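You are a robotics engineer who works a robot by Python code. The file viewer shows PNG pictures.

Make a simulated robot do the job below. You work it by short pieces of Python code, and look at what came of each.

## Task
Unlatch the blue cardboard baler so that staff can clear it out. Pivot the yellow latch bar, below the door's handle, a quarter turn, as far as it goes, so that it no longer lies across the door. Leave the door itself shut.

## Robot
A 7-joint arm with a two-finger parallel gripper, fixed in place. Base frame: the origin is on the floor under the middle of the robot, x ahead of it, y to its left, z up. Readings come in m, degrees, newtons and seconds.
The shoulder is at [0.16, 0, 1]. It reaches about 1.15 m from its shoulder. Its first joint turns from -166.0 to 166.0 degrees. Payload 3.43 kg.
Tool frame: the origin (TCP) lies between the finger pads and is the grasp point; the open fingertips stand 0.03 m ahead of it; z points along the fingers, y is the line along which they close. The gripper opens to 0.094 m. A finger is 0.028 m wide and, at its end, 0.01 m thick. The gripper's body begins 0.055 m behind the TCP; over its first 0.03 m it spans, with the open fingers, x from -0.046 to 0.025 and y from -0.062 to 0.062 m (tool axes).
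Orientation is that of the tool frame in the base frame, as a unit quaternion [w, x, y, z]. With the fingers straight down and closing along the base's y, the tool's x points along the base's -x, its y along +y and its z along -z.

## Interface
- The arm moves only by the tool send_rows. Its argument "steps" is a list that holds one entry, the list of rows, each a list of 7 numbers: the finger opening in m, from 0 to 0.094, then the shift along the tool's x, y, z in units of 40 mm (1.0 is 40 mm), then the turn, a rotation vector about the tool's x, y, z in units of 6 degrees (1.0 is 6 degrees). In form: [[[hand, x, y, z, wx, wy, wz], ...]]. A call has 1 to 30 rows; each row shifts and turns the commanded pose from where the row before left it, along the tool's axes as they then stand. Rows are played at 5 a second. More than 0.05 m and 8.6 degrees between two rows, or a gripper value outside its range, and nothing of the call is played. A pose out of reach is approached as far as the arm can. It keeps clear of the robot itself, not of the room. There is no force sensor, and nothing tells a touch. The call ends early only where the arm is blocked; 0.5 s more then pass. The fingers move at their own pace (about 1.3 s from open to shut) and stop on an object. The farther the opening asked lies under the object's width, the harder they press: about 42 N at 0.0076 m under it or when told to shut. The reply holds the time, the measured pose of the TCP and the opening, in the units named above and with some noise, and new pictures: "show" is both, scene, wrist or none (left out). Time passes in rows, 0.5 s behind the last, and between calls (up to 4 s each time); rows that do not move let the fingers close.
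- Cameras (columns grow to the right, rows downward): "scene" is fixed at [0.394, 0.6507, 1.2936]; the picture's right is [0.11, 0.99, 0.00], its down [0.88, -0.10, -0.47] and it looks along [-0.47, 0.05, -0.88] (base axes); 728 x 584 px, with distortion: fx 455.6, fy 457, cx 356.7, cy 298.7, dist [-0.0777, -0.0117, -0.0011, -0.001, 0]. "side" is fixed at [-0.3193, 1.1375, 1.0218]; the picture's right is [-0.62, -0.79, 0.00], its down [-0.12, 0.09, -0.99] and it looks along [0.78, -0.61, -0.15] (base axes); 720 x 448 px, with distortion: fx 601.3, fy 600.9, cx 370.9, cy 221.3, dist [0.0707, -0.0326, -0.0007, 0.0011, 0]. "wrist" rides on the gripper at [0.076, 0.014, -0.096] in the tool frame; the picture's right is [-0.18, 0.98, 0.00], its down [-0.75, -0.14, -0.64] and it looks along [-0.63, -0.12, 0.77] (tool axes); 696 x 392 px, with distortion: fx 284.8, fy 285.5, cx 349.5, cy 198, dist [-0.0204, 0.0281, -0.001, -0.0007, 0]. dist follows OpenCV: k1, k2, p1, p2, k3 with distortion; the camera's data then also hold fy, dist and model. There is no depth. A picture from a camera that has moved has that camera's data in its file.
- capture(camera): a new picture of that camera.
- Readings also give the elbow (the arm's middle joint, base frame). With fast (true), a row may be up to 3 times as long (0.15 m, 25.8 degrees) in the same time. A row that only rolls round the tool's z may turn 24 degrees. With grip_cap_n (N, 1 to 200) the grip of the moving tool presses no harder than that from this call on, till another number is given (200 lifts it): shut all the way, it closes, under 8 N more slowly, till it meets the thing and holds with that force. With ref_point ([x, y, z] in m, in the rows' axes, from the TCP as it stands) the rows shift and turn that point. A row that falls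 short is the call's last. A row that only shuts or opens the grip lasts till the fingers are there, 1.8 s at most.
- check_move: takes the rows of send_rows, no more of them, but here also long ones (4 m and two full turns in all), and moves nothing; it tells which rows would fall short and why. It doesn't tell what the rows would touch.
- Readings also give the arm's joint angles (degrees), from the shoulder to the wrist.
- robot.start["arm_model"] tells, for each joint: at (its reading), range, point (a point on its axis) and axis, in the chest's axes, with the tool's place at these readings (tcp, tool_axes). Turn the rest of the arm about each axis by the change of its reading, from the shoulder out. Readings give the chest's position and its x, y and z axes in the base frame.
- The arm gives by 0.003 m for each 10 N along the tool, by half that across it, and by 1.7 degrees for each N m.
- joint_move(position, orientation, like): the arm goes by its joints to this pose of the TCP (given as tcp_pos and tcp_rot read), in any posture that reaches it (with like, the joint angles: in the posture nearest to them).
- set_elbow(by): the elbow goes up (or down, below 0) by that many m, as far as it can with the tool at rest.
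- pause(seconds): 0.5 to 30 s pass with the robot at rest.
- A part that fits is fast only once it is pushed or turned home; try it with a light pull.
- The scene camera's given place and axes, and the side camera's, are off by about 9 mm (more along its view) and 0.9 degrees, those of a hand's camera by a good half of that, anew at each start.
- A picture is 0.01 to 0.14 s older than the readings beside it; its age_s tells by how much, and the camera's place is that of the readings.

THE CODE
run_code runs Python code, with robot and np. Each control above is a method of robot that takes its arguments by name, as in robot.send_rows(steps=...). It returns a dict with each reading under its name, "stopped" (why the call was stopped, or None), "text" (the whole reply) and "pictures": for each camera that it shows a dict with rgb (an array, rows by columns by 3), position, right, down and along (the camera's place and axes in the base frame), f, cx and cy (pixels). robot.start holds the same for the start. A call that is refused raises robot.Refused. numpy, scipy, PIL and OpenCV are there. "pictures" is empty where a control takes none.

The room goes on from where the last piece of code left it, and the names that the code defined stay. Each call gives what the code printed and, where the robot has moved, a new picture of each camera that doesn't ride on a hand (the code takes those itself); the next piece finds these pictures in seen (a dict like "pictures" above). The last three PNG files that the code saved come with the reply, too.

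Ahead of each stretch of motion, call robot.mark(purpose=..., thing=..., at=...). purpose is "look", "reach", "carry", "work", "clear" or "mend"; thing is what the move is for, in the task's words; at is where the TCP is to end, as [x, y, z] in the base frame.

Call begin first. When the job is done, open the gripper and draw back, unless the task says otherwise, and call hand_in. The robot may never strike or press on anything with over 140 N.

Request:
begin()

```text
The code runs in /workdir/runs/start0.
time_s: 0.0
tcp_pos: [0.1324, 0.5707, 0.9814]
tcp_rot: [0.0, 0.0, 1.0, 0.001]
gripper_width: 0.0939
joint angles: [-93.7, 20.4, -1.1, 111.7, 0.5, 47.8, 92.2]
elbow: [0.1463, 0.214, 1.4499]
chest position: [0.1592, 0.0006, 0.9984]
chest axes: [[1.0, 0.0002, -0.0003], [-0.0002, 1.0, -0.0001], [0.0003, 0.0001, 1.0]]
at 0 s; pictures: scene, side
```

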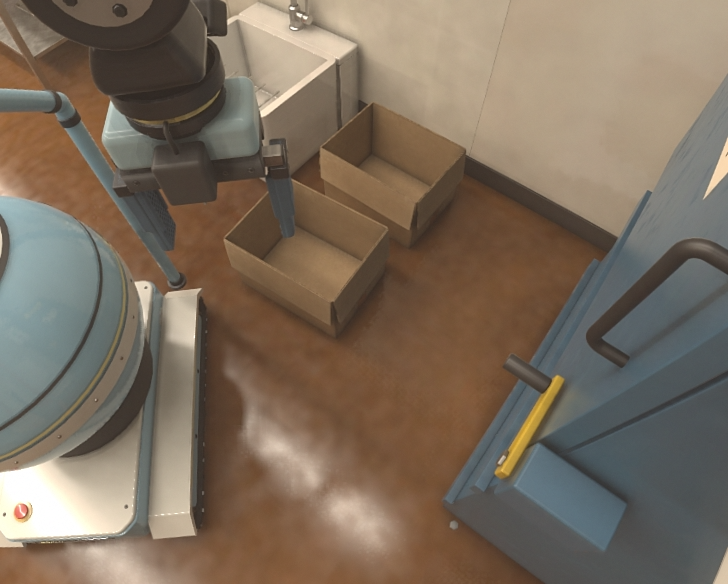

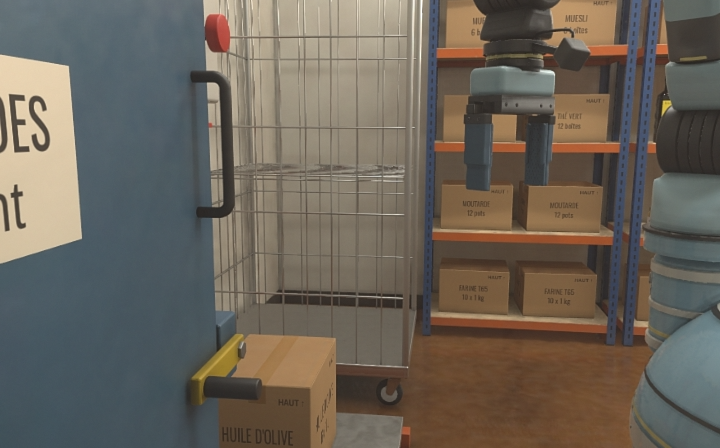

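```python
from PIL import Image
import cv2
print({k:v for k,v in robot.start.items() if k not in('pictures',)})
P={}
for c in ['scene','side','wrist']:
    r=robot.capture(camera=c)
    P[c]=r['pictures'][c]
    print(c,{k:v for k,v in P[c].items() if k!='rgb'})
def crop(img,box,s,name):
    im=Image.fromarray(img).crop(box); im=im.resize((im.width*s,im.height*s),Image.BICUBIC); im.save(name)
crop(P['scene']['rgb'],(440,320,640,520),5,'a.png')
crop(P['side']['rgb'],(160,290,300,430),7,'b.png')
crop(P['wrist']['rgb'],(0,0,696,392),2,'c.png')
```

```text
{'stopped': None, 'text': 'time_s: 0.0\ntcp_pos: [0.1324, 0.5707, 0.9814]\ntcp_rot: [0.0, 0.0, 1.0, 0.001]\ngripper_width: 0.0939\njoint angles: [-93.7, 20.4, -1.1, 111.7, 0.5, 47.8, 92.2]\nelbow: [0.1463, 0.214, 1.4499]\nchest position: [0.1592, 0.0006, 0.9984]\nchest axes: [[1.0, 0.0002, -0.0003], [-0.0002, 1.0, -0.0001], [0.0003, 0.0001, 1.0]]', 'time_s': 0.0, 'tcp_pos': [0.1324, 0.5707, 0.9814], 'tcp_rot': [0.0, 0.0, 1.0, 0.001], 'gripper_width': 0.0939, 'joint angles': [-93.7, 20.4, -1.1, 111.7, 0.5, 47.8, 92.2], 'elbow': [0.1463, 0.214, 1.4499], 'chest position': [0.1592, 0.0006, 0.9984], 'chest axes': [[1.0, 0.0002, -0.0003], [-0.0002, 1.0, -0.0001], [0.0003, 0.0001, 1.0]], 'arm_model': {'at': [-93.68, 20.43, -1.15, 111.7, 0.54, 47.81, 92.24], 'range': [[-164.0, 164.0], [-84.0, 118.0], [-147.0, 147.0], [2.0, 147.0], [-164.0, 164.0], [-115.0, 115.0], [-172.0, 172.0]], 'point': [[-0.0002, -0.0001, -0.1585], [-0.0003, -0.0001, 0.0015], [-0.0036, 0.052, 0.1416], [-0.0133, 0.2136, 0.4534], [-0.0189, 0.3471, 0.3904], [-0.0275, 0.5697, 0.1889], [-0.0275, 0.5698, 0.1189]], 'axis': [[0.0003, 0.0001, -1.0], [-0.9979, -0.0641, -0.0003], [-0.0226, 0.3483, 0.9371], [-0.9989, -0.0454, -0.0073], [-0.0288, 0.7412, -0.6706], [-0.9992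, -0.0391, -0.0003], [0.0002, 0.0012, -1.0]], 'slides': [False, False, False, False, False, False, False], 'tcp': [-0.0275, 0.57, -0.0161], 'tool_axes': [[-1.0, -0.0001, -0.0002], [-0.0001, 1.0, 0.0012], [0.0002, 0.0012, -1.0]]}}
scene {'position': array([0.394 , 0.6507, 1.2936]), 'right': array([0.1149, 0.9934, 0.    ]), 'down': array([ 0.8774, -0.1015, -0.4689]), 'along': array([-0.4658,  0.0539, -0.8832]), 'f': 455.6, 'cx': 356.7, 'cy': 298.7, 'fy': 457.0, 'dist': array([-0.0777, -0.0117, -0.0011, -0.001 ,  0.    ]), 'model': 'radial', 'age_s': 0.042}
side {'position': array([-0.3193,  1.1375,  1.0218]), 'right': array([-0.6186, -0.7857,  0.    ]), 'down': array([-0.1193,  0.094 , -0.9884]), 'along': array([ 0.7766, -0.6115, -0.1519]), 'f': 601.3, 'cx': 370.9, 'cy': 221.3, 'fy': 600.9, 'dist': array([ 0.0707, -0.0326, -0.0007,  0.0011,  0.    ]), 'model': 'radial', 'age_s': 0.049}
wrist {'position': array([0.0568, 0.585 , 1.0765]), 'right': array([0.1843, 0.9829, 0.0015]), 'down': array([ 0.7542, -0.1424,  0.641 ]), 'along': array([ 0.6302, -0.117 , -0.7675]), 'f': 284.8, 'cx': 349.5, 'cy': 198.0, 'fy': 285.5, 'dist': array([-0.0204,  0.0281, -0.001 , -0.0007,  0.    ]), 'model': 'radial', 'age_s': 0.035}
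at 0 s; pictures: a.png, b.png, c.png
```

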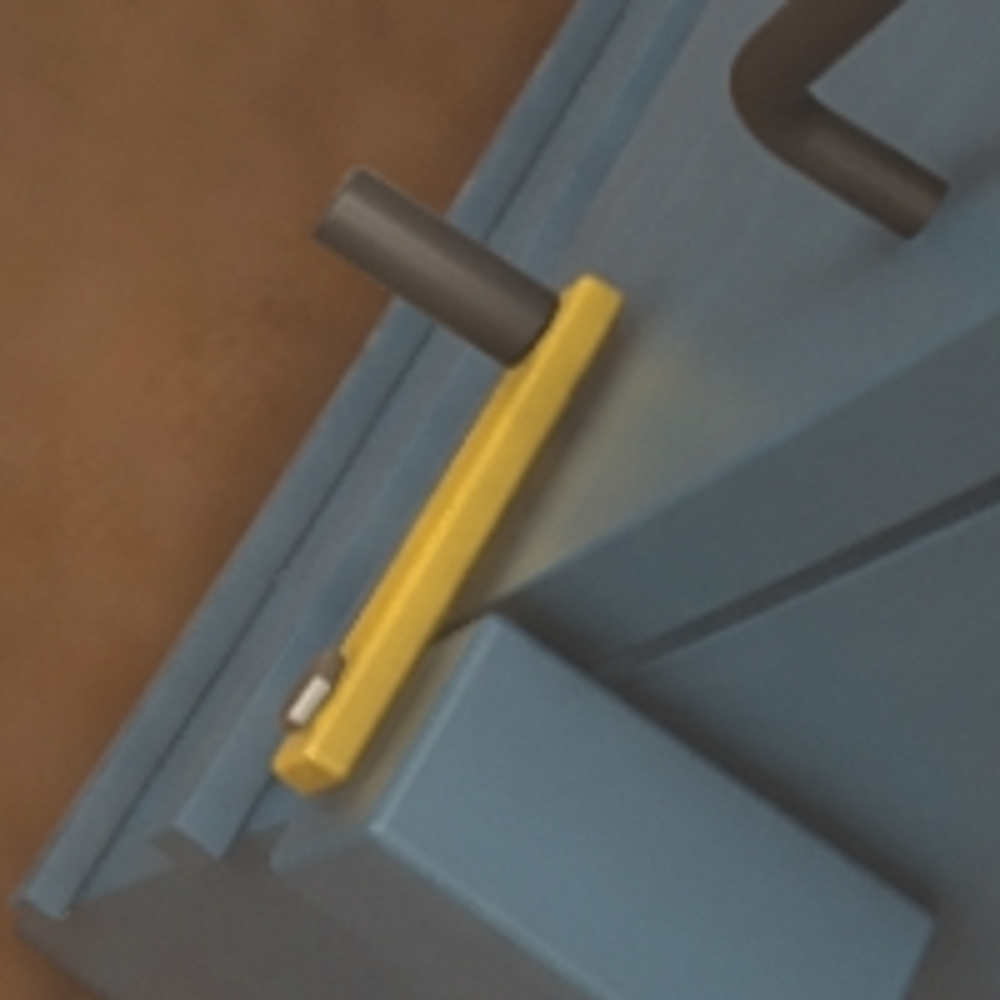

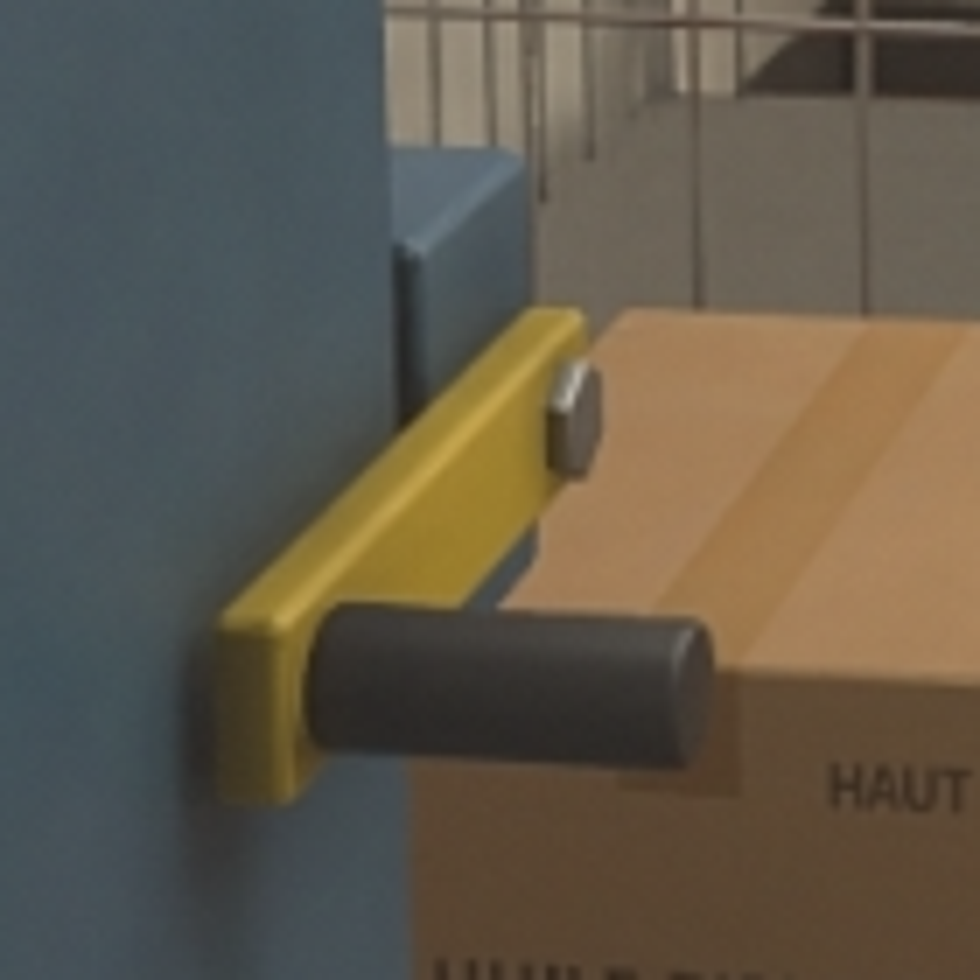

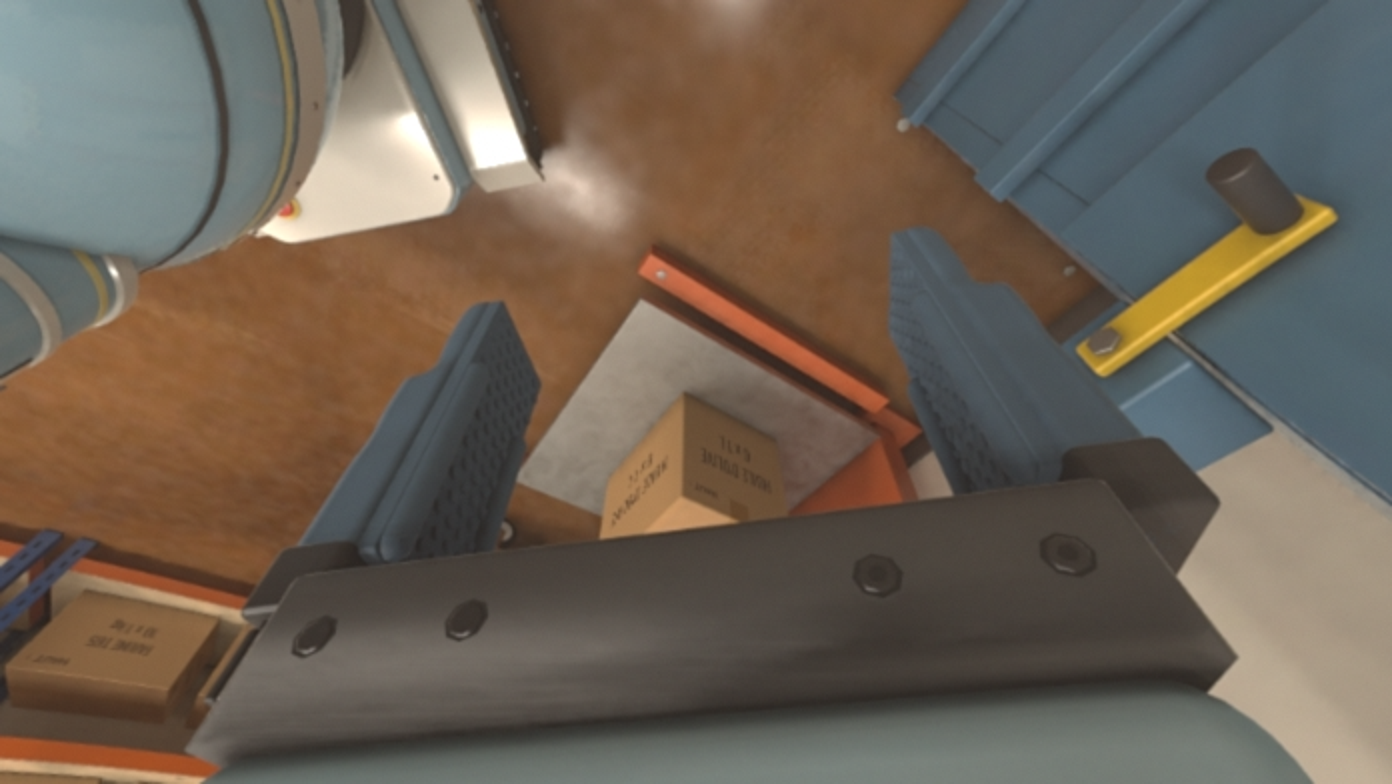

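```python
def ray(p,uv):
    K=np.array([[p['f'],0,p['cx']],[0,p['fy'],p['cy']],[0,0,1.]])
    x=cv2.undistortPoints(np.array([[uv]],float),K,np.array(p['dist'],float))[0,0]
    d=x[0]*p['right']+x[1]*p['down']+p['along']; return np.array(p['position']),d/np.linalg.norm(d)
def proj(p,X):
    R=np.array([p['right'],p['down'],p['along']]); q=R@(np.array(X)-p['position'])
    K=np.array([[p['f'],0,p['cx']],[0,p['fy'],p['cy']],[0,0,1.]])
    return cv2.projectPoints(q[None,None],np.zeros(3),np.zeros(3),K,np.array(p['dist'],float))[0][0,0]
def tri(obs):
    A=np.zeros((3,3));b=np.zeros(3)
    for p,uv in obs:
        o,d=ray(p,uv);M=np.eye(3)-np.outer(d,d);A+=M;b+=M@o
    X=np.linalg.solve(A,b)
    return X,[np.round(proj(p,X)-uv,1) for p,uv in obs]
sc=lambda u,v:(440+u/5-.5,320+v/5-.5)
sd=lambda u,v:(160+u/7-.5,290+v/7-.5)
wr=lambda u,v:(u/2-.5,v/2-.5)
pts={'knobtip':[sc(338,205),sd(692,692),wr(1232,166)],
'bolt':[sc(303,695),sd(583,420),wr(1102,340)],
'knobbase':[sc(533,332),sd(325,678),wr(1277,212)],
'bar_end_top_front':[sc(588,276),sd(284,627),wr(1335,216)],
'bar_piv_top_front':[sc(312,762),sd(582,312),wr(1101,374)],
'block_top_front_near':[sc(495,615),sd(412,250),wr(1189,364)],
}
X={}
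for k,v in pts.items():
    o=[(P[c],uv) for c,uv in zip(['scene','side','wrist'],v)]
    X[k],e=tri(o);print(k,X[k].round(4),e, tri(o[:2])[0].round(4), tri(o[1:])[0].round(4),tri(o[::2])[0].round(4))
crop(P['wrist']['rgb'],(510,50,690,230),5,'c.png')
crop(P['scene']['rgb'],(364,150,728,584),2,'a.png')
crop(P['side']['rgb'],(0,0,360,448),2,'b.png')
```

```text
knobtip [0.2185 0.8607 0.7523] [array([-1.8,  0.3]), array([1.6, 2.7]), array([4.7, 2.1])] [0.2194 0.8619 0.7553] [0.2187 0.8593 0.7519] [0.2177 0.8633 0.7457]
bolt [0.3325 0.8229 0.7504] [array([-2. , -1.3]), array([0.7, 3.1]), array([2.4, 3.3])] [0.3344 0.8233 0.7541] [0.3301 0.8217 0.7514] [0.3338 0.8266 0.7409]
knobbase [0.2562 0.9009 0.7506] [array([-2.7, -0.1]), array([2. , 4.6]), array([6.4, 3.9])] [0.258  0.9021 0.7554] [0.2555 0.899  0.7505] [0.2557 0.9064 0.7393]
bar_end_top_front [0.25   0.9113 0.7674] [array([-2.2,  1. ]), array([0.1, 1.1]), array([4.8, 0.2])] [0.2493 0.9125 0.7693] [0.251  0.9097 0.7663] [0.25   0.9131 0.7645]
bar_piv_top_front [0.3483 0.8166 0.7657] [array([-2. , -1.7]), array([-0.7,  2. ]), array([1.1, 2.5])] [0.3499 0.8164 0.7681] [0.3451 0.8155 0.767 ] [0.3501 0.8202 0.7584]
block_top_front_near [0.328 0.855 0.79 ] [array([-3.2,  0.6]), array([0.7, 2.6]), array([5. , 2.3])] [0.328  0.8565 0.7937] [0.3285 0.8531 0.7892] [0.3287 0.8578 0.7837]
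at 0 s; pictures: c.png, a.png, b.png
```

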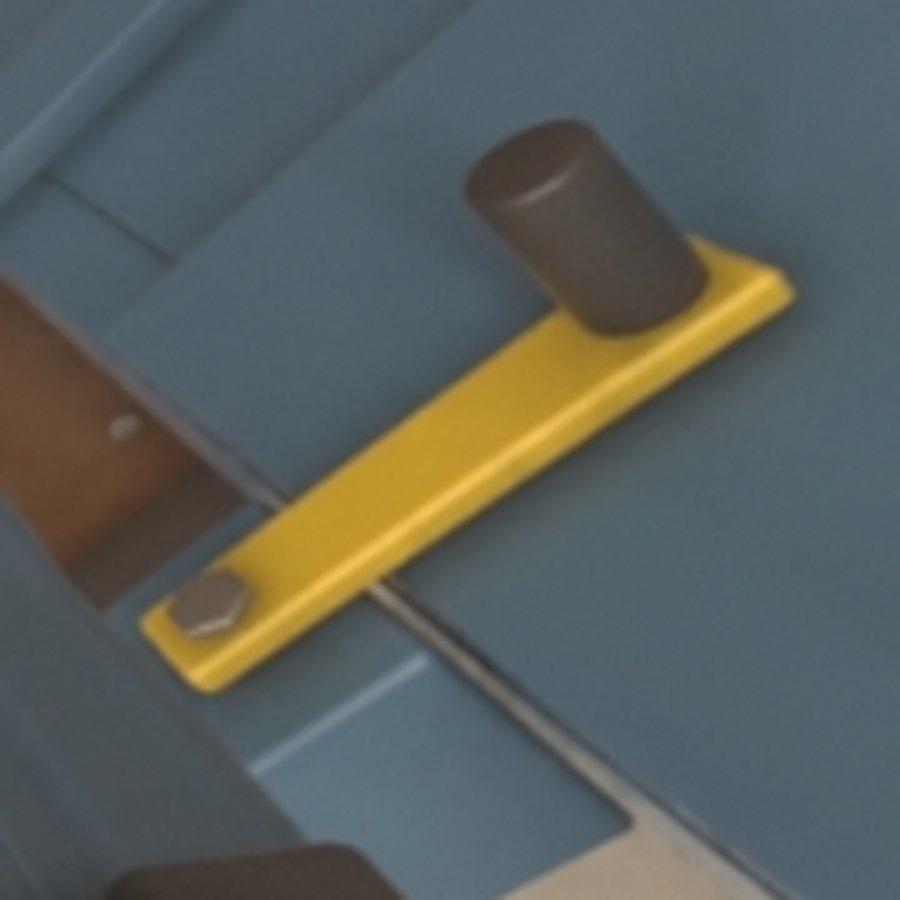

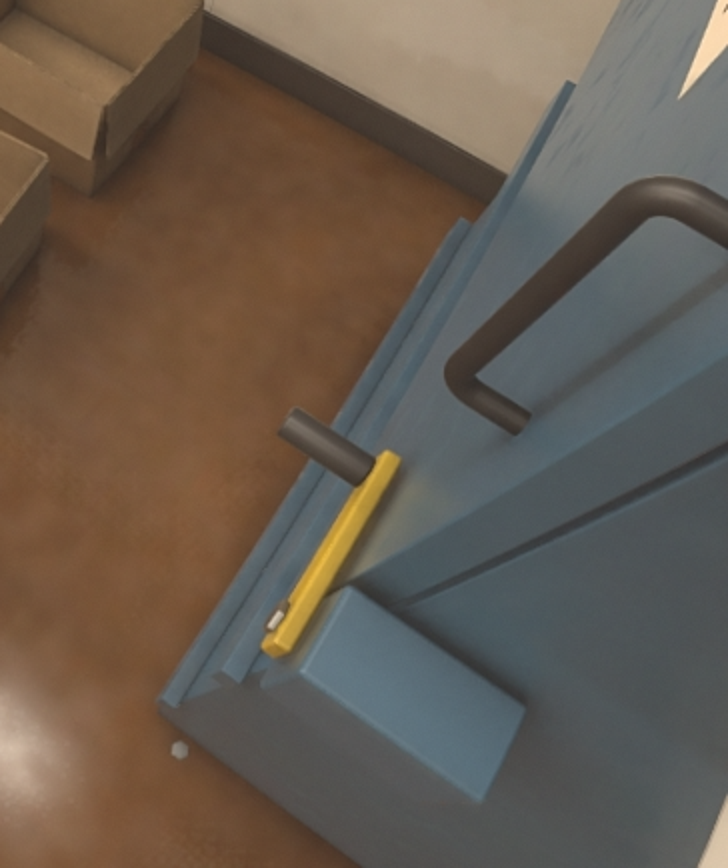

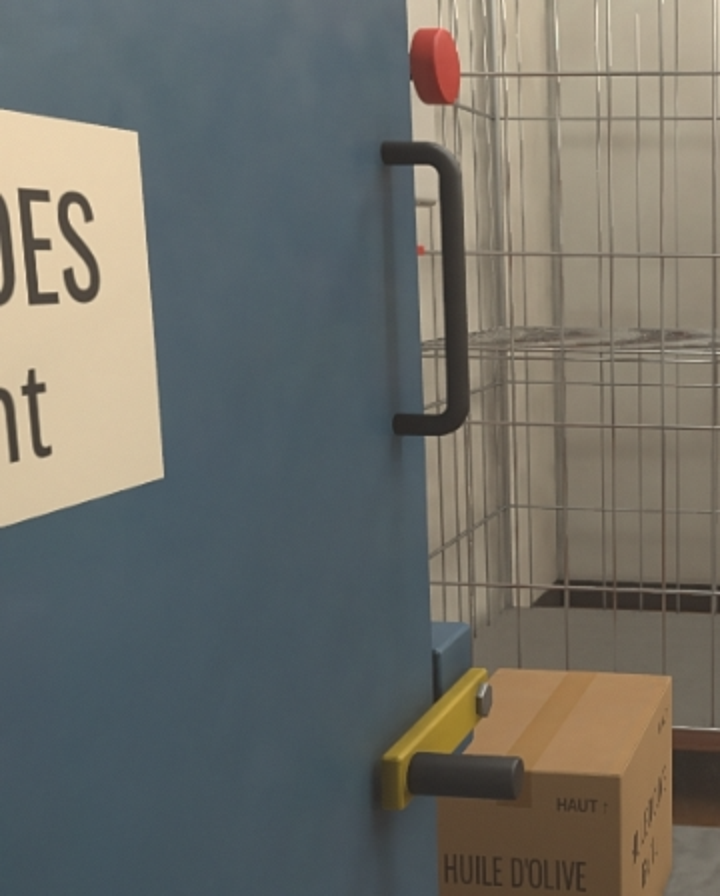

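```python
from scipy.spatial.transform import Rotation as Rot, Slerp
def hdir(p,a,b):
    n=np.cross(ray(p,a)[1],ray(p,b)[1]); d=np.cross(n,[0,0,1]); d/=np.linalg.norm(d)
    if d[1]<0:d=-d
    return np.degrees(np.arctan2(d[1],d[0]))
s2=lambda u,v:(364+u/2-.5,150+v/2-.5)
print('rib',hdir(P['scene'],s2(222,672),s2(567,82)),'base',hdir(P['scene'],s2(160,700),s2(462,218)),'bar',hdir(P['scene'],sc(345,775),sc(622,298)))
print('wrist rib',hdir(P['wrist'],wr(997,195),wr(1200,5)),'bar',hdir(P['wrist'],wr(1101,374),wr(1335,216)))
print('side sign',hdir(P['side'],(0,263),(81,238.5)),'bar',hdir(P['side'],sd(284,627),sd(582,312)))
print('handle low base',tri([(P['scene'],s2(524,424)),(P['side'],(198,212))]))
print('handle low bend',tri([(P['scene'],s2(460,376)),(P['side'],(226,210))]))
print('handle top bend',tri([(P['scene'],s2(660,197)),(P['side'],(222,79))]))
def Rq(q): return Rot.from_quat([q[1],q[2],q[3],q[0]]).as_matrix()
def mkrows(p0,R0,poses,grips):
    rows=[];p,R=np.array(p0),R0
    for (p1,R1),g in zip(poses,grips):
        rows.append([float(g)]+list(R.T@(p1-p)/0.04)+list(np.degrees(Rot.from_matrix(R.T@R1).as_rotvec())/6)); p,R=p1,R1
    return [[float(x) for x in r] for r in rows]
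az=np.radians(136.0)
u=np.array([np.cos(az),np.sin(az),0]); Z=np.array([0,0,1.]); f=np.cross(u,Z)
Rg=np.column_stack([u,Z,f]); print(Rg,np.linalg.det(Rg))
p0=np.array([0.1320,0.5706,0.9818]);R0=Rq(robot.start['tcp_rot'])
pre=X['knobtip']-0.065*f
g=X['knobtip']+0.017*f
piv=g-0.11*u
for sgn in(1,-1):
    poses=[(pre,Rg),(g,Rg)]
    for a in (30,60,92):
        Q=Rot.from_rotvec(f*np.radians(a*sgn)).as_matrix(); poses.append((piv+Q@(g-piv),Q@Rg))
    print(robot.check_move(steps=[mkrows(p0,R0,poses,[0.06]*5)])['text'])
```

```text
rib 135.5683108347577 base 135.33814000684032 bar 135.5984351325643
wrist rib 133.3851594740976 bar 134.920146079073
side sign 135.41994087248924 bar 135.63212363174395
handle low base (array([0.29148175, 0.89171657, 0.93556241]), [array([-3. , -0.3]), array([-2.1, -0.9])])
handle low bend (array([0.2674281 , 0.87038744, 0.93799969]), [array([-1.7, -0.3]), array([-1.3, -0.4])])
handle top bend (array([0.26678773, 0.87071224, 1.07292262]), [array([-6. ,  0.8]), array([-2.8, -2.1])])
[[-0.7193398   0.          0.69465837]
 [ 0.69465837  0.          0.7193398 ]
 [ 0.          1.         -0.        ]] 0.9999999999999999
would fall short: row 1, 2, 3, 4, 5 (row 1: joint 5, 7 at its end (1 is at the shoulder); short by 0.107 m and 31.0 degrees; another posture of the arm reaches the last pose)
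would fall short: row 1, 2, 3, 4 (row 1: joint 5, 7 at its end (1 is at the shoulder); short by 0.107 m and 31.0 degrees; another posture of the arm reaches the last pose)
at 0 s; pictures: scene, side
```

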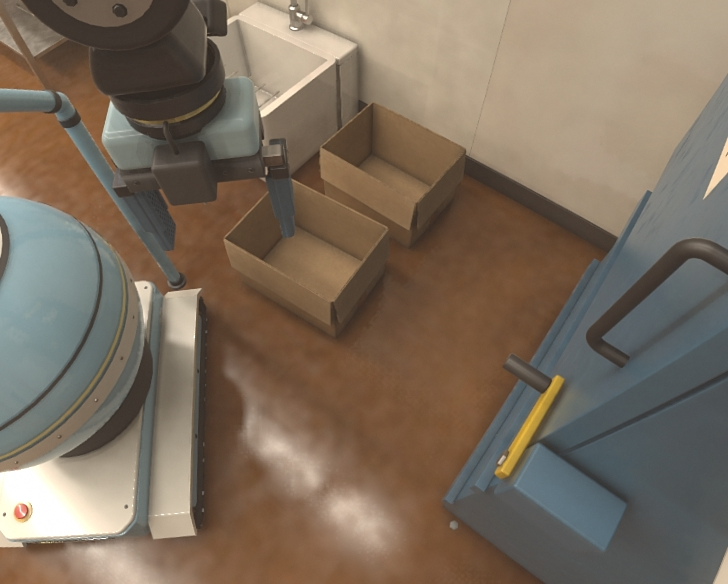

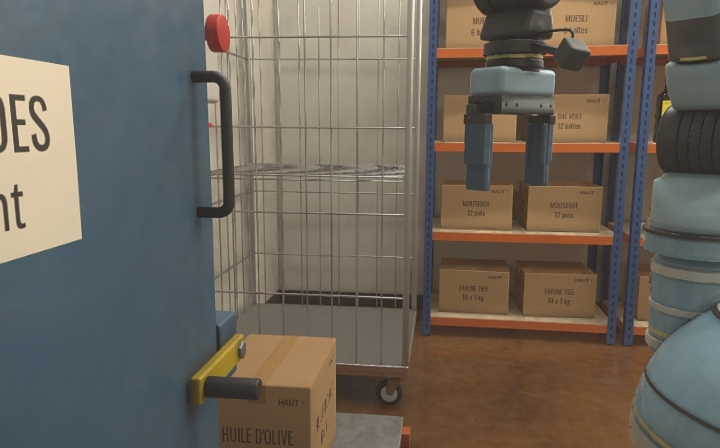

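```python
am=robot.start['arm_model']; C=np.array(robot.start['chest position'])
q0=np.array(am['at']);rng=np.array(am['range']);ap=np.array(am['point']);ax=np.array(am['axis'])
def fk(q,full=False):
    R=np.eye(3);t=np.zeros(3);pts=[];axs=[]
    for i in range(7):
        pts.append(R@ap[i]+t+C);axs.append(R@ax[i])
        Q=Rot.from_rotvec(ax[i]/np.linalg.norm(ax[i])*np.radians(q[i]-q0[i])).as_matrix()
        t=R@(ap[i]-Q@ap[i])+t;R=R@Q
    p=R@np.array(am['tcp'])+t+C; Rt=R@np.array(am['tool_axes']).T
    return (p,Rt,pts,axs) if full else (p,Rt)
def ik(q,p,R,it=30):
    q=np.array(q,float)
    for _ in range(it):
        pp,RR,pts,axs=fk(q,True)
        e=np.r_[p-pp,Rot.from_matrix(R@RR.T).as_rotvec()]
        if np.linalg.norm(e)<1e-5:break
        J=np.array([np.r_[np.cross(a,pp-o),a] for a,o in zip(axs,pts)]).T
        q+=np.degrees(J.T@np.linalg.solve(J@J.T+1e-5*np.eye(6),e))
    return q
az=np.radians(135.4)
u=np.array([np.cos(az),np.sin(az),0]); f=np.cross(u,Z); Rg=np.column_stack([u,Z,f])
def line(p0,R0,p1,R1,n):
    sl=Slerp([0,1],Rot.from_matrix([R0,R1]))
    return [(p0+(p1-p0)*t,sl(t).as_matrix()) for t in np.linspace(0,1,n+1)[1:]]
for roll in (0,-45,-90,-135,180,90):
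    R1=Rg@Rot.from_euler('z',roll,degrees=True).as_matrix()
    q=q0.copy()
    for p,R in line(p0,R0,pre,R1,30): q=ik(q,p,R)
    print('roll',roll,'total',np.degrees(Rot.from_matrix(R0.T@R1).magnitude()).round(),q.round())
    q=ik(q,g,R1);print('  grasp',q.round())
    for sgn in(1,-1):
        qq=q.copy();poses=[(pre,R1),(g,R1)]
        for a in range(10,91,10):
            Q=Rot.from_rotvec(f*np.radians(a*sgn)).as_matrix(); qq=ik(qq,piv+Q@(g-piv),Q@R1)
            if a%30==0: poses.append((piv+Q@(g-piv),Q@R1))
        print('  ',sgn,qq.round(),robot.check_move(steps=[mkrows(p0,R0,poses,[0.06]*5)])['text'])
```

```text
roll 0 total 98.0 [-146.  119.  -91.   91.   36.   11.  172.]
  grasp [-136.  119.  -96.   81.   36.   11.  173.]
   1 [-134.   88.  -71.  101.   58.  -22.  211.] would fall short: row 1, 2, 3, 4, 5 (row 1: joint 5, 7 at its end (1 is at the shoulder); short by 0.108 m and 32.0 degrees; another posture of the arm reaches the last pose)
   -1 [-137.  128.  -89.   87.   -1.    4.  129.] would fall short: row 1, 2, 3, 4 (row 1: joint 5, 7 at its end (1 is at the shoulder); short by 0.108 m and 32.0 degrees; another posture of the arm reaches the last pose)
roll -45 total 90.0 [-146.  112.  -84.   91.  -14.   10.  171.]
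  grasp [-136.  112.  -87.   81.  -15.   10.  171.]
   1 [-138.  103.  -85.  101.   25.  -10.  213.] would fall short: row 3, 4, 5 (row 3: joint 5, 7 at its end (1 is at the shoulder); short by 0.055 m and 29.0 degrees; another posture of the arm reaches the last pose)
   -1 [-137.  124.  -84.   87.  -51.    7.  130.] every row is in reach
roll -90 total 99.0 [-142.   97.  -68.   91.  -72.   22.  171.]
  grasp [-133.   98.  -70.   81.  -73.   21.  169.]
   1 [-137.  114.  -96.  101.  -37.  -12.  240.] would fall short: row 4, 5 (row 4: joint 5, 7 at its end (1 is at the shoulder); short by 0.019 m and 11.0 degrees; another posture of the arm reaches the last pose)
   -1 [-132.  107.  -65.   87.  -92.   26.  107.] every row is in reach
roll -135 total 120.0 [-131.   80.  -44.   91.  -97.   46.  130.]
  grasp [-123.   82.  -45.   81.  -98.   42.  127.]
   1 [-118.   64.  -39.  101. -122.   50.  228.] every row is in reach
   -1 [-125.   96.  -51.   87. -103.   41.   59.] every row is in reach
roll 180 total 149.0 [-123.   74.  -32.   91. -105.   56.   82.]
  grasp [-117.   77.  -33.   81. -106.   52.   79.]
   1 [-107.   58.  -24.  101. -126.   60.  175.] every row is in reach
   -1 [-120.   91.  -43.   87. -108.   48.   11.] every row is in reach
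roll 90 total 148.0 [-81.  73.  28.  91.  39. -94. 148.]
  grasp [-79.  75.  26.  81.  37. -86. 145.]
   1 [-54.  70.  50. 101.  21. -95. 221.] every row is in reach
   -1 [-88.  78.   2.  87.  44. -80.  79.] every row is in reach
at 0 s; pictures: scene, side
```

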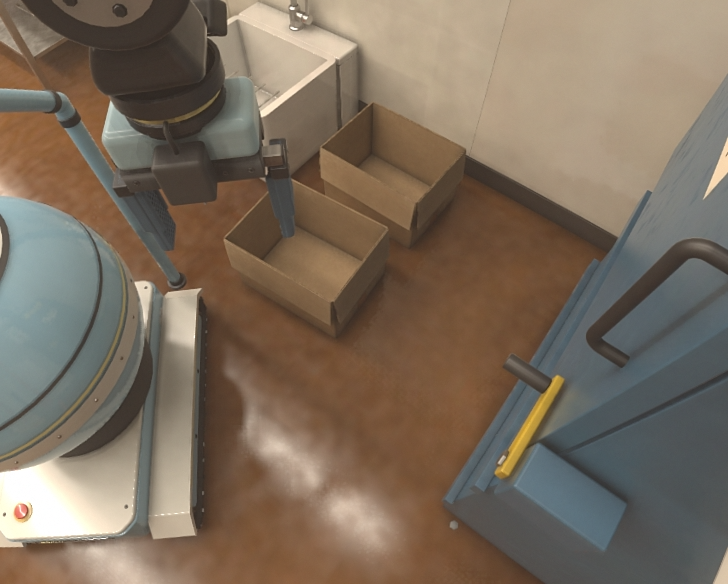

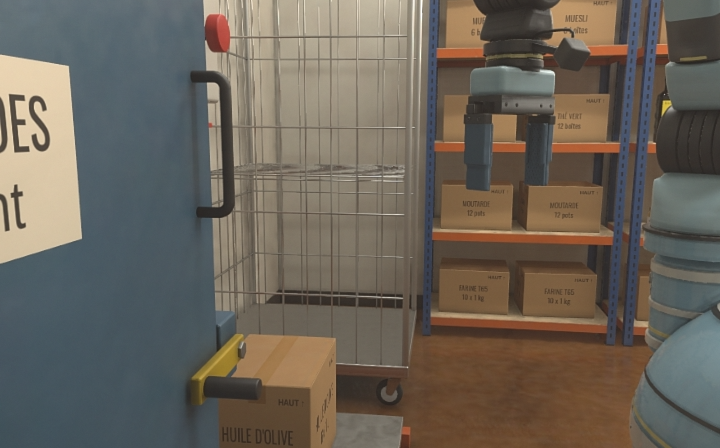

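```python
pre=X['knobtip']-0.07*f
def ik_null(q,p,R,qref,it=60):
    q=np.array(q,float)
    for _ in range(it):
        pp,RR,pts,axs=fk(q,True)
        J=np.array([np.r_[np.cross(a,pp-o),a] for a,o in zip(axs,pts)]).T
        N=np.eye(7)-np.linalg.pinv(J)@J
        w=np.array([0,0,1,0,0,0,0.])
        q=ik(q+0.5*N@(w*(qref-q)),p,R)
    return q
qg=ik_null([-85,70,10,91,40,-90,55],pre,Rg,np.zeros(7));print(qg.round(1))
path=[]
for t in np.linspace(0,1,21)[1:]:
    q=q0+(qg-q0)*t; p,R=fk(q); path.append((p,R))
    print(round(t,2),p.round(3),R[:,2].round(2),'tip depth',round(f@(p+0.03*R[:,2]),3), q.round())
print('door',f@X['knobbase']+0.013,'knob tip',f@X['knobtip'])
for sgn in(1,-1):
    poses=path+[(g,Rg)]
    for a in (30,60,95):
        Q=Rot.from_rotvec(f*np.radians(a*sgn)).as_matrix(); poses.append((piv+Q@(g-piv),Q@Rg))
    r=robot.check_move(steps=[mkrows(p0,R0,poses,[0.06]*len(poses))]);print(r)
print(np.round(mkrows(p0,R0,path,[0.06]*20),2))
```

```text
[-101.4   67.8    0.    90.9   57.8  -78.3   72.1]
0.05 [0.119 0.6   0.966] [-0.04  0.09 -1.  ] tip depth 0.512 [-94.  23.  -1. 111.   3.  42.  91.]
0.1 [0.108 0.629 0.95 ] [-0.07  0.17 -0.98] tip depth 0.526 [-94.  25.  -1. 110.   6.  35.  90.]
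0.15 [0.098 0.657 0.936] [-0.09  0.26 -0.96] tip depth 0.541 [-95.  28.  -1. 109.   9.  29.  89.]
0.2 [0.09  0.684 0.922] [-0.1   0.34 -0.93] tip depth 0.556 [-95.  30.  -1. 108.  12.  23.  88.]
0.25 [0.084 0.71  0.91 ] [-0.1   0.42 -0.9 ] tip depth 0.572 [-96.  32.  -1. 107.  15.  16.  87.]
0.3 [0.08  0.735 0.897] [-0.09  0.5  -0.86] tip depth 0.588 [-96.  35.  -1. 105.  18.  10.  86.]
0.35 [0.079 0.757 0.886] [-0.07  0.57 -0.82] tip depth 0.605 [-96.  37.  -1. 104.  21.   4.  85.]
0.4 [0.079 0.778 0.874] [-0.05  0.64 -0.77] tip depth 0.622 [-97.  39.  -1. 103.  23.  -3.  84.]
0.45 [0.081 0.796 0.863] [-0.01  0.7  -0.72] tip depth 0.639 [-97.  42.  -1. 102.  26.  -9.  83.]
0.5 [0.085 0.812 0.852] [ 0.04  0.75 -0.66] tip depth 0.655 [-98.  44.  -1. 101.  29. -15.  82.]
0.55 [0.091 0.825 0.842] [ 0.1   0.79 -0.61] tip depth 0.67 [-98.  46.  -1. 100.  32. -22.  81.]
0.6 [0.098 0.836 0.831] [ 0.16  0.82 -0.55] tip depth 0.685 [-98.  49.  -0.  99.  35. -28.  80.]
0.65 [0.106 0.843 0.821] [ 0.23  0.85 -0.48] tip depth 0.698 [-99.  51.  -0.  98.  38. -34.  79.]
0.7 [0.116 0.848 0.81 ] [ 0.3   0.86 -0.42] tip depth 0.709 [-99.  54.  -0.  97.  41. -40.  78.]
0.75 [0.125 0.849 0.8  ] [ 0.37  0.86 -0.36] tip depth 0.719 [-99.  56.  -0.  96.  43. -47.  77.]
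0.8 [0.135 0.847 0.79 ] [ 0.44  0.85 -0.29] tip depth 0.726 [-100.   58.   -0.   95.   46.  -53.   76.]
0.85 [0.145 0.843 0.78 ] [ 0.51  0.83 -0.22] tip depth 0.73 [-100.   61.   -0.   94.   49.  -59.   75.]
0.9 [0.154 0.835 0.771] [ 0.58  0.8  -0.15] tip depth 0.732 [-101.   63.   -0.   93.   52.  -66.   74.]
0.95 [0.162 0.824 0.761] [ 0.65  0.76 -0.08] tip depth 0.731 [-101.   65.   -0.   92.   55.  -72.   73.]
1.0 [0.169 0.811 0.752] [0.7  0.71 0.  ] tip depth 0.726 [-101.   68.    0.   91.   58.  -78.   72.]
door 0.8343427031558234 knob tip 0.7662618371047207
{'stopped': None, 'text': 'every row is in reach', 'every row is in reach': '', 'pictures': {}}
{'stopped': None, 'text': 'every row is in reach', 'every row is in reach': '', 'pictures': {}}
[[ 0.06  0.32  0.74  0.4  -0.81  0.35  0.1 ]
 [ 0.06  0.27  0.68  0.46 -0.82  0.3   0.14]
 [ 0.06  0.23  0.62  0.49 -0.83  0.24  0.18]
 [ 0.06  0.18  0.56  0.52 -0.83  0.17  0.21]
 [ 0.06  0.14  0.49  0.53 -0.83  0.1   0.23]
 [ 0.06  0.09  0.41  0.54 -0.83  0.03  0.25]
 [ 0.06  0.05  0.34  0.54 -0.83 -0.04  0.25]
 [ 0.06  0.    0.26  0.53 -0.82 -0.11  0.25]
 [ 0.06 -0.04  0.19  0.5  -0.82 -0.18  0.24]
 [ 0.06 -0.08  0.12  0.47 -0.81 -0.25  0.23]
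 [ 0.06 -0.12  0.05  0.43 -0.8  -0.32  0.21]
 [ 0.06 -0.15 -0.01  0.38 -0.79 -0.39  0.18]
 [ 0.06 -0.18 -0.06  0.33 -0.78 -0.45  0.14]
 [ 0.06 -0.21 -0.11  0.27 -0.77 -0.5   0.1 ]
 [ 0.06 -0.24 -0.15  0.21 -0.76 -0.55  0.05]
 [ 0.06 -0.27 -0.18  0.14 -0.75 -0.59  0.  ]
 [ 0.06 -0.29 -0.21  0.08 -0.74 -0.63 -0.05]
 [ 0.06 -0.32 -0.22  0.01 -0.73 -0.66 -0.11]
 [ 0.06 -0.34 -0.23 -0.06 -0.73 -0.68 -0.16]
 [ 0.06 -0.36 -0.23 -0.12 -0.73 -0.69 -0.22]]
at 0 s; pictures: scene, side
```

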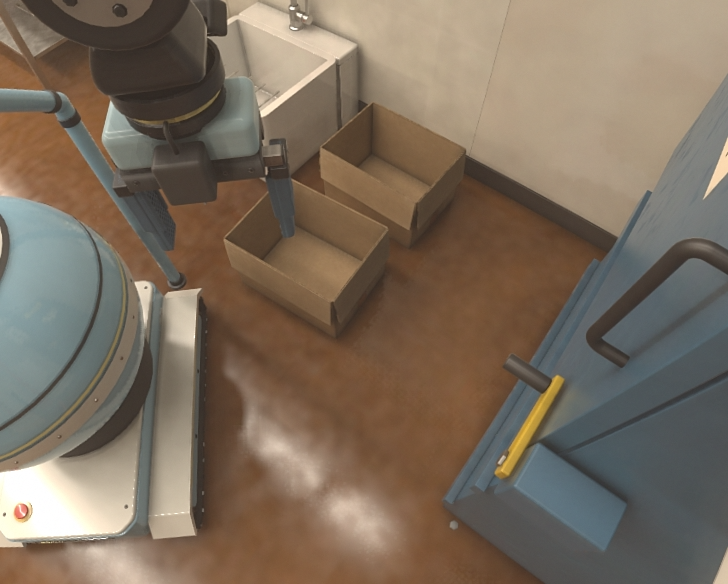

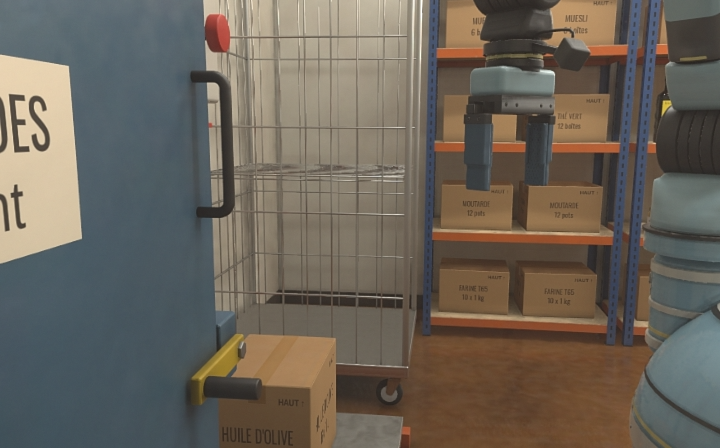

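```python
def ease(n,k=3):
    v=np.minimum(1,np.minimum((np.arange(n)+1)/(k+1),(n-np.arange(n))/(k+1))); return np.cumsum(v)/v.sum()
ts=ease(21,2)
def orth(R):
    U,_,V=np.linalg.svd(R);return U@V
pa,Ra=fk(q0);Ra=orth(Ra)
path=[(fk(q0+(qg-q0)*t)[0],orth(fk(q0+(qg-q0)*t)[1])) for t in ts]
grips=[0.094-0.034*min(1,t*1.5) for t in ts]
grips=[0.094]*2+[0.088,0.082,0.076,0.070,0.065]+[0.06]*14
rows=mkrows(pa,Ra,path,grips)
chk=robot.check_move(steps=[rows]);print(chk['text'])
if 'every row' in chk['text']:
    robot.mark(purpose='reach',thing='knob of the yellow latch bar',at=[float(x) for x in pre])
    r=robot.send_rows(steps=[rows],show='wrist');print(r['text'],r['stopped'])
    cmd=path[-1]
    W1=robot.capture(camera='wrist')['pictures']['wrist']
    crop(W1['rgb'],(0,0,696,392),2,'c.png')
    print(cmd[0],Rq(r['tcp_rot']))
```

```text
every row is in reach
time_s: 5.2
tcp_pos: [0.1712, 0.8106, 0.7534]
tcp_rot: [0.269, 0.267, 0.654, 0.655]
gripper_width: 0.06
joint angles: [-121.8, 72.7, -29.2, 91.0, 74.0, -57.9, 81.7]
elbow: [-0.0772, 0.4232, 1.111]
joints allow a turn about the tool's z of: [170.0, 0.0]
chest position: [0.159, 0.0006, 0.9984]
chest axes: [[1.0, 0.0001, -0.0001], [-0.0001, 1.0, -0.0001], [0.0001, 0.0001, 1.0]] None
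[0.1693662  0.8108431  0.75227345] [[-7.12812290e-01 -3.15276727e-03  7.01347773e-01]
 [ 7.01351771e-01 -2.36907369e-04  7.12815289e-01]
 [-2.08118626e-03  9.99995002e-01  2.38006939e-03]]
at 5 s; pictures: scene, side, c.png
```

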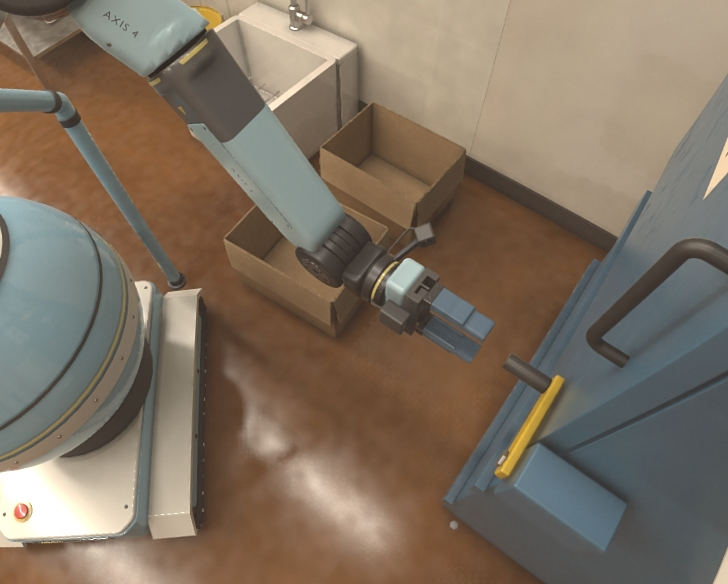

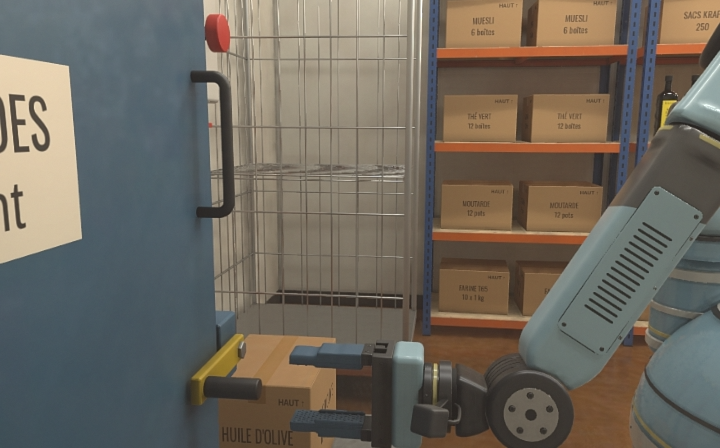

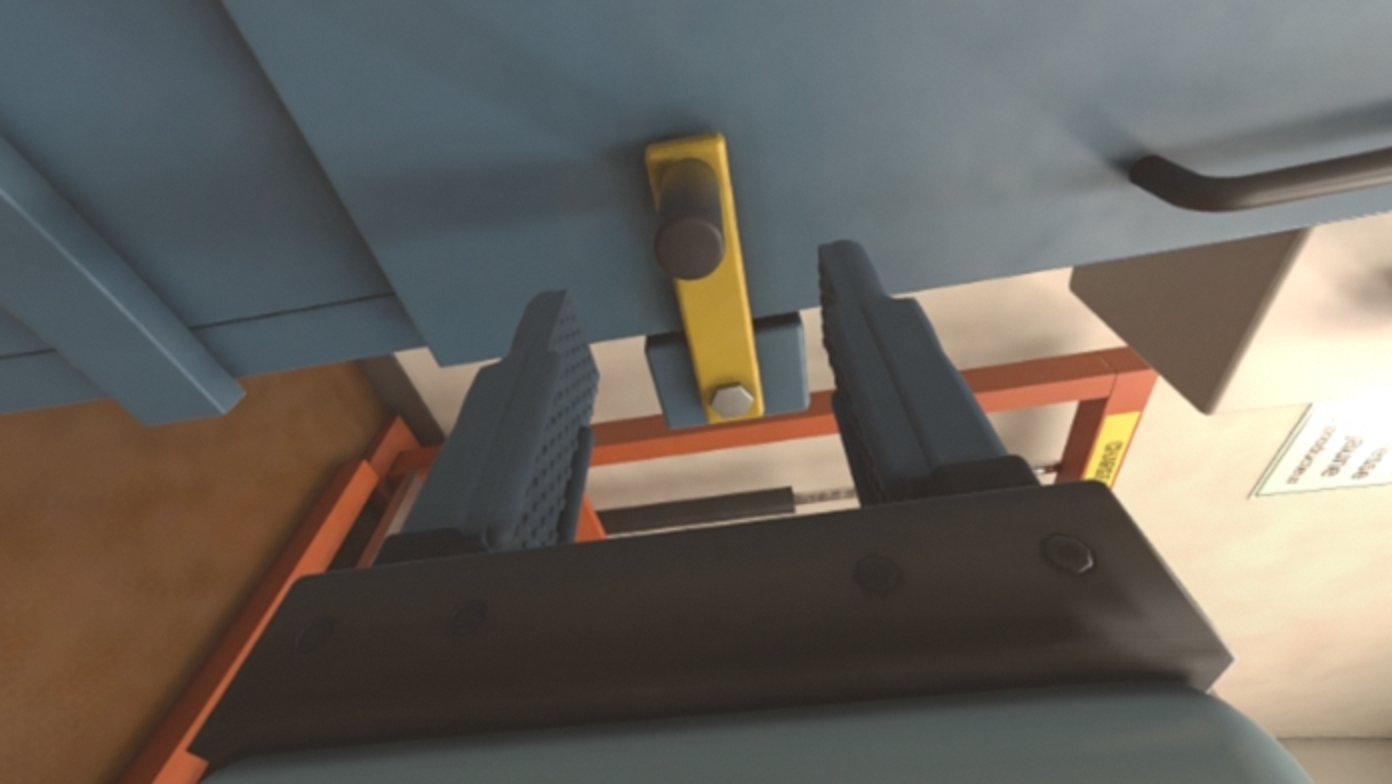

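```python
S1=robot.capture(camera='scene')['pictures']['scene'];D1=robot.capture(camera='side')['pictures']['side']
r1=r
crop(W1['rgb'],(250,50,450,230),6,'c.png')
crop(S1['rgb'],(420,280,580,490),6,'a.png')
crop(D1['rgb'],(180,320,380,448),6,'b.png')
Rm=Rq(r['tcp_rot']);pm=np.array(r['tcp_pos'])
for nm,p in(('scene',S1),('side',D1),('wrist',W1)):
    print(nm)
    for y in(0.03,-0.03,0.04,-0.04):
        print('  ',y,[proj(p,pm+Rm@[x,y,0.03]).round(1) for x in(0.014,-0.014)])
print({k:proj(W1,v).round(1) for k,v in X.items()})
```

```text
scene
   0.03 [array([490.3, 326.2]), array([478.8, 342.8])]
   -0.03 [array([478.9, 344.8]), array([468.1, 360.3])]
   0.04 [array([492.5, 322.7]), array([480.8, 339.6])]
   -0.04 [array([477.2, 347.6]), array([466.5, 362.9])]
side
   0.03 [array([293.4, 368.6]), array([299.7, 358. ])]
   -0.03 [array([294.2, 425.1]), array([300.5, 412.2])]
   0.04 [array([293.2, 359. ]), array([299.6, 348.9])]
   -0.04 [array([294.3, 434.4]), array([300.6, 421.1])]
wrist
   0.03 [array([409.5, 124.9]), array([412.3, 172.3])]
   -0.03 [array([289.9, 145.4]), array([305.6, 188.4])]
   0.04 [array([430.6, 121.3]), array([431. , 169.5])]
   -0.04 [array([271.1, 148.6]), array([288.7, 191. ])]
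{'knobtip': array([350.3, 124.2]), 'bolt': array([368. , 199.4]), 'knobbase': array([347.8,  91.3]), 'bar_end_top_front': array([366.8,  70.3]), 'bar_piv_top_front': array([384.2, 204.5]), 'block_top_front_near': array([402.9, 161.3])}
at 5 s; pictures: c.png, a.png, b.png
```

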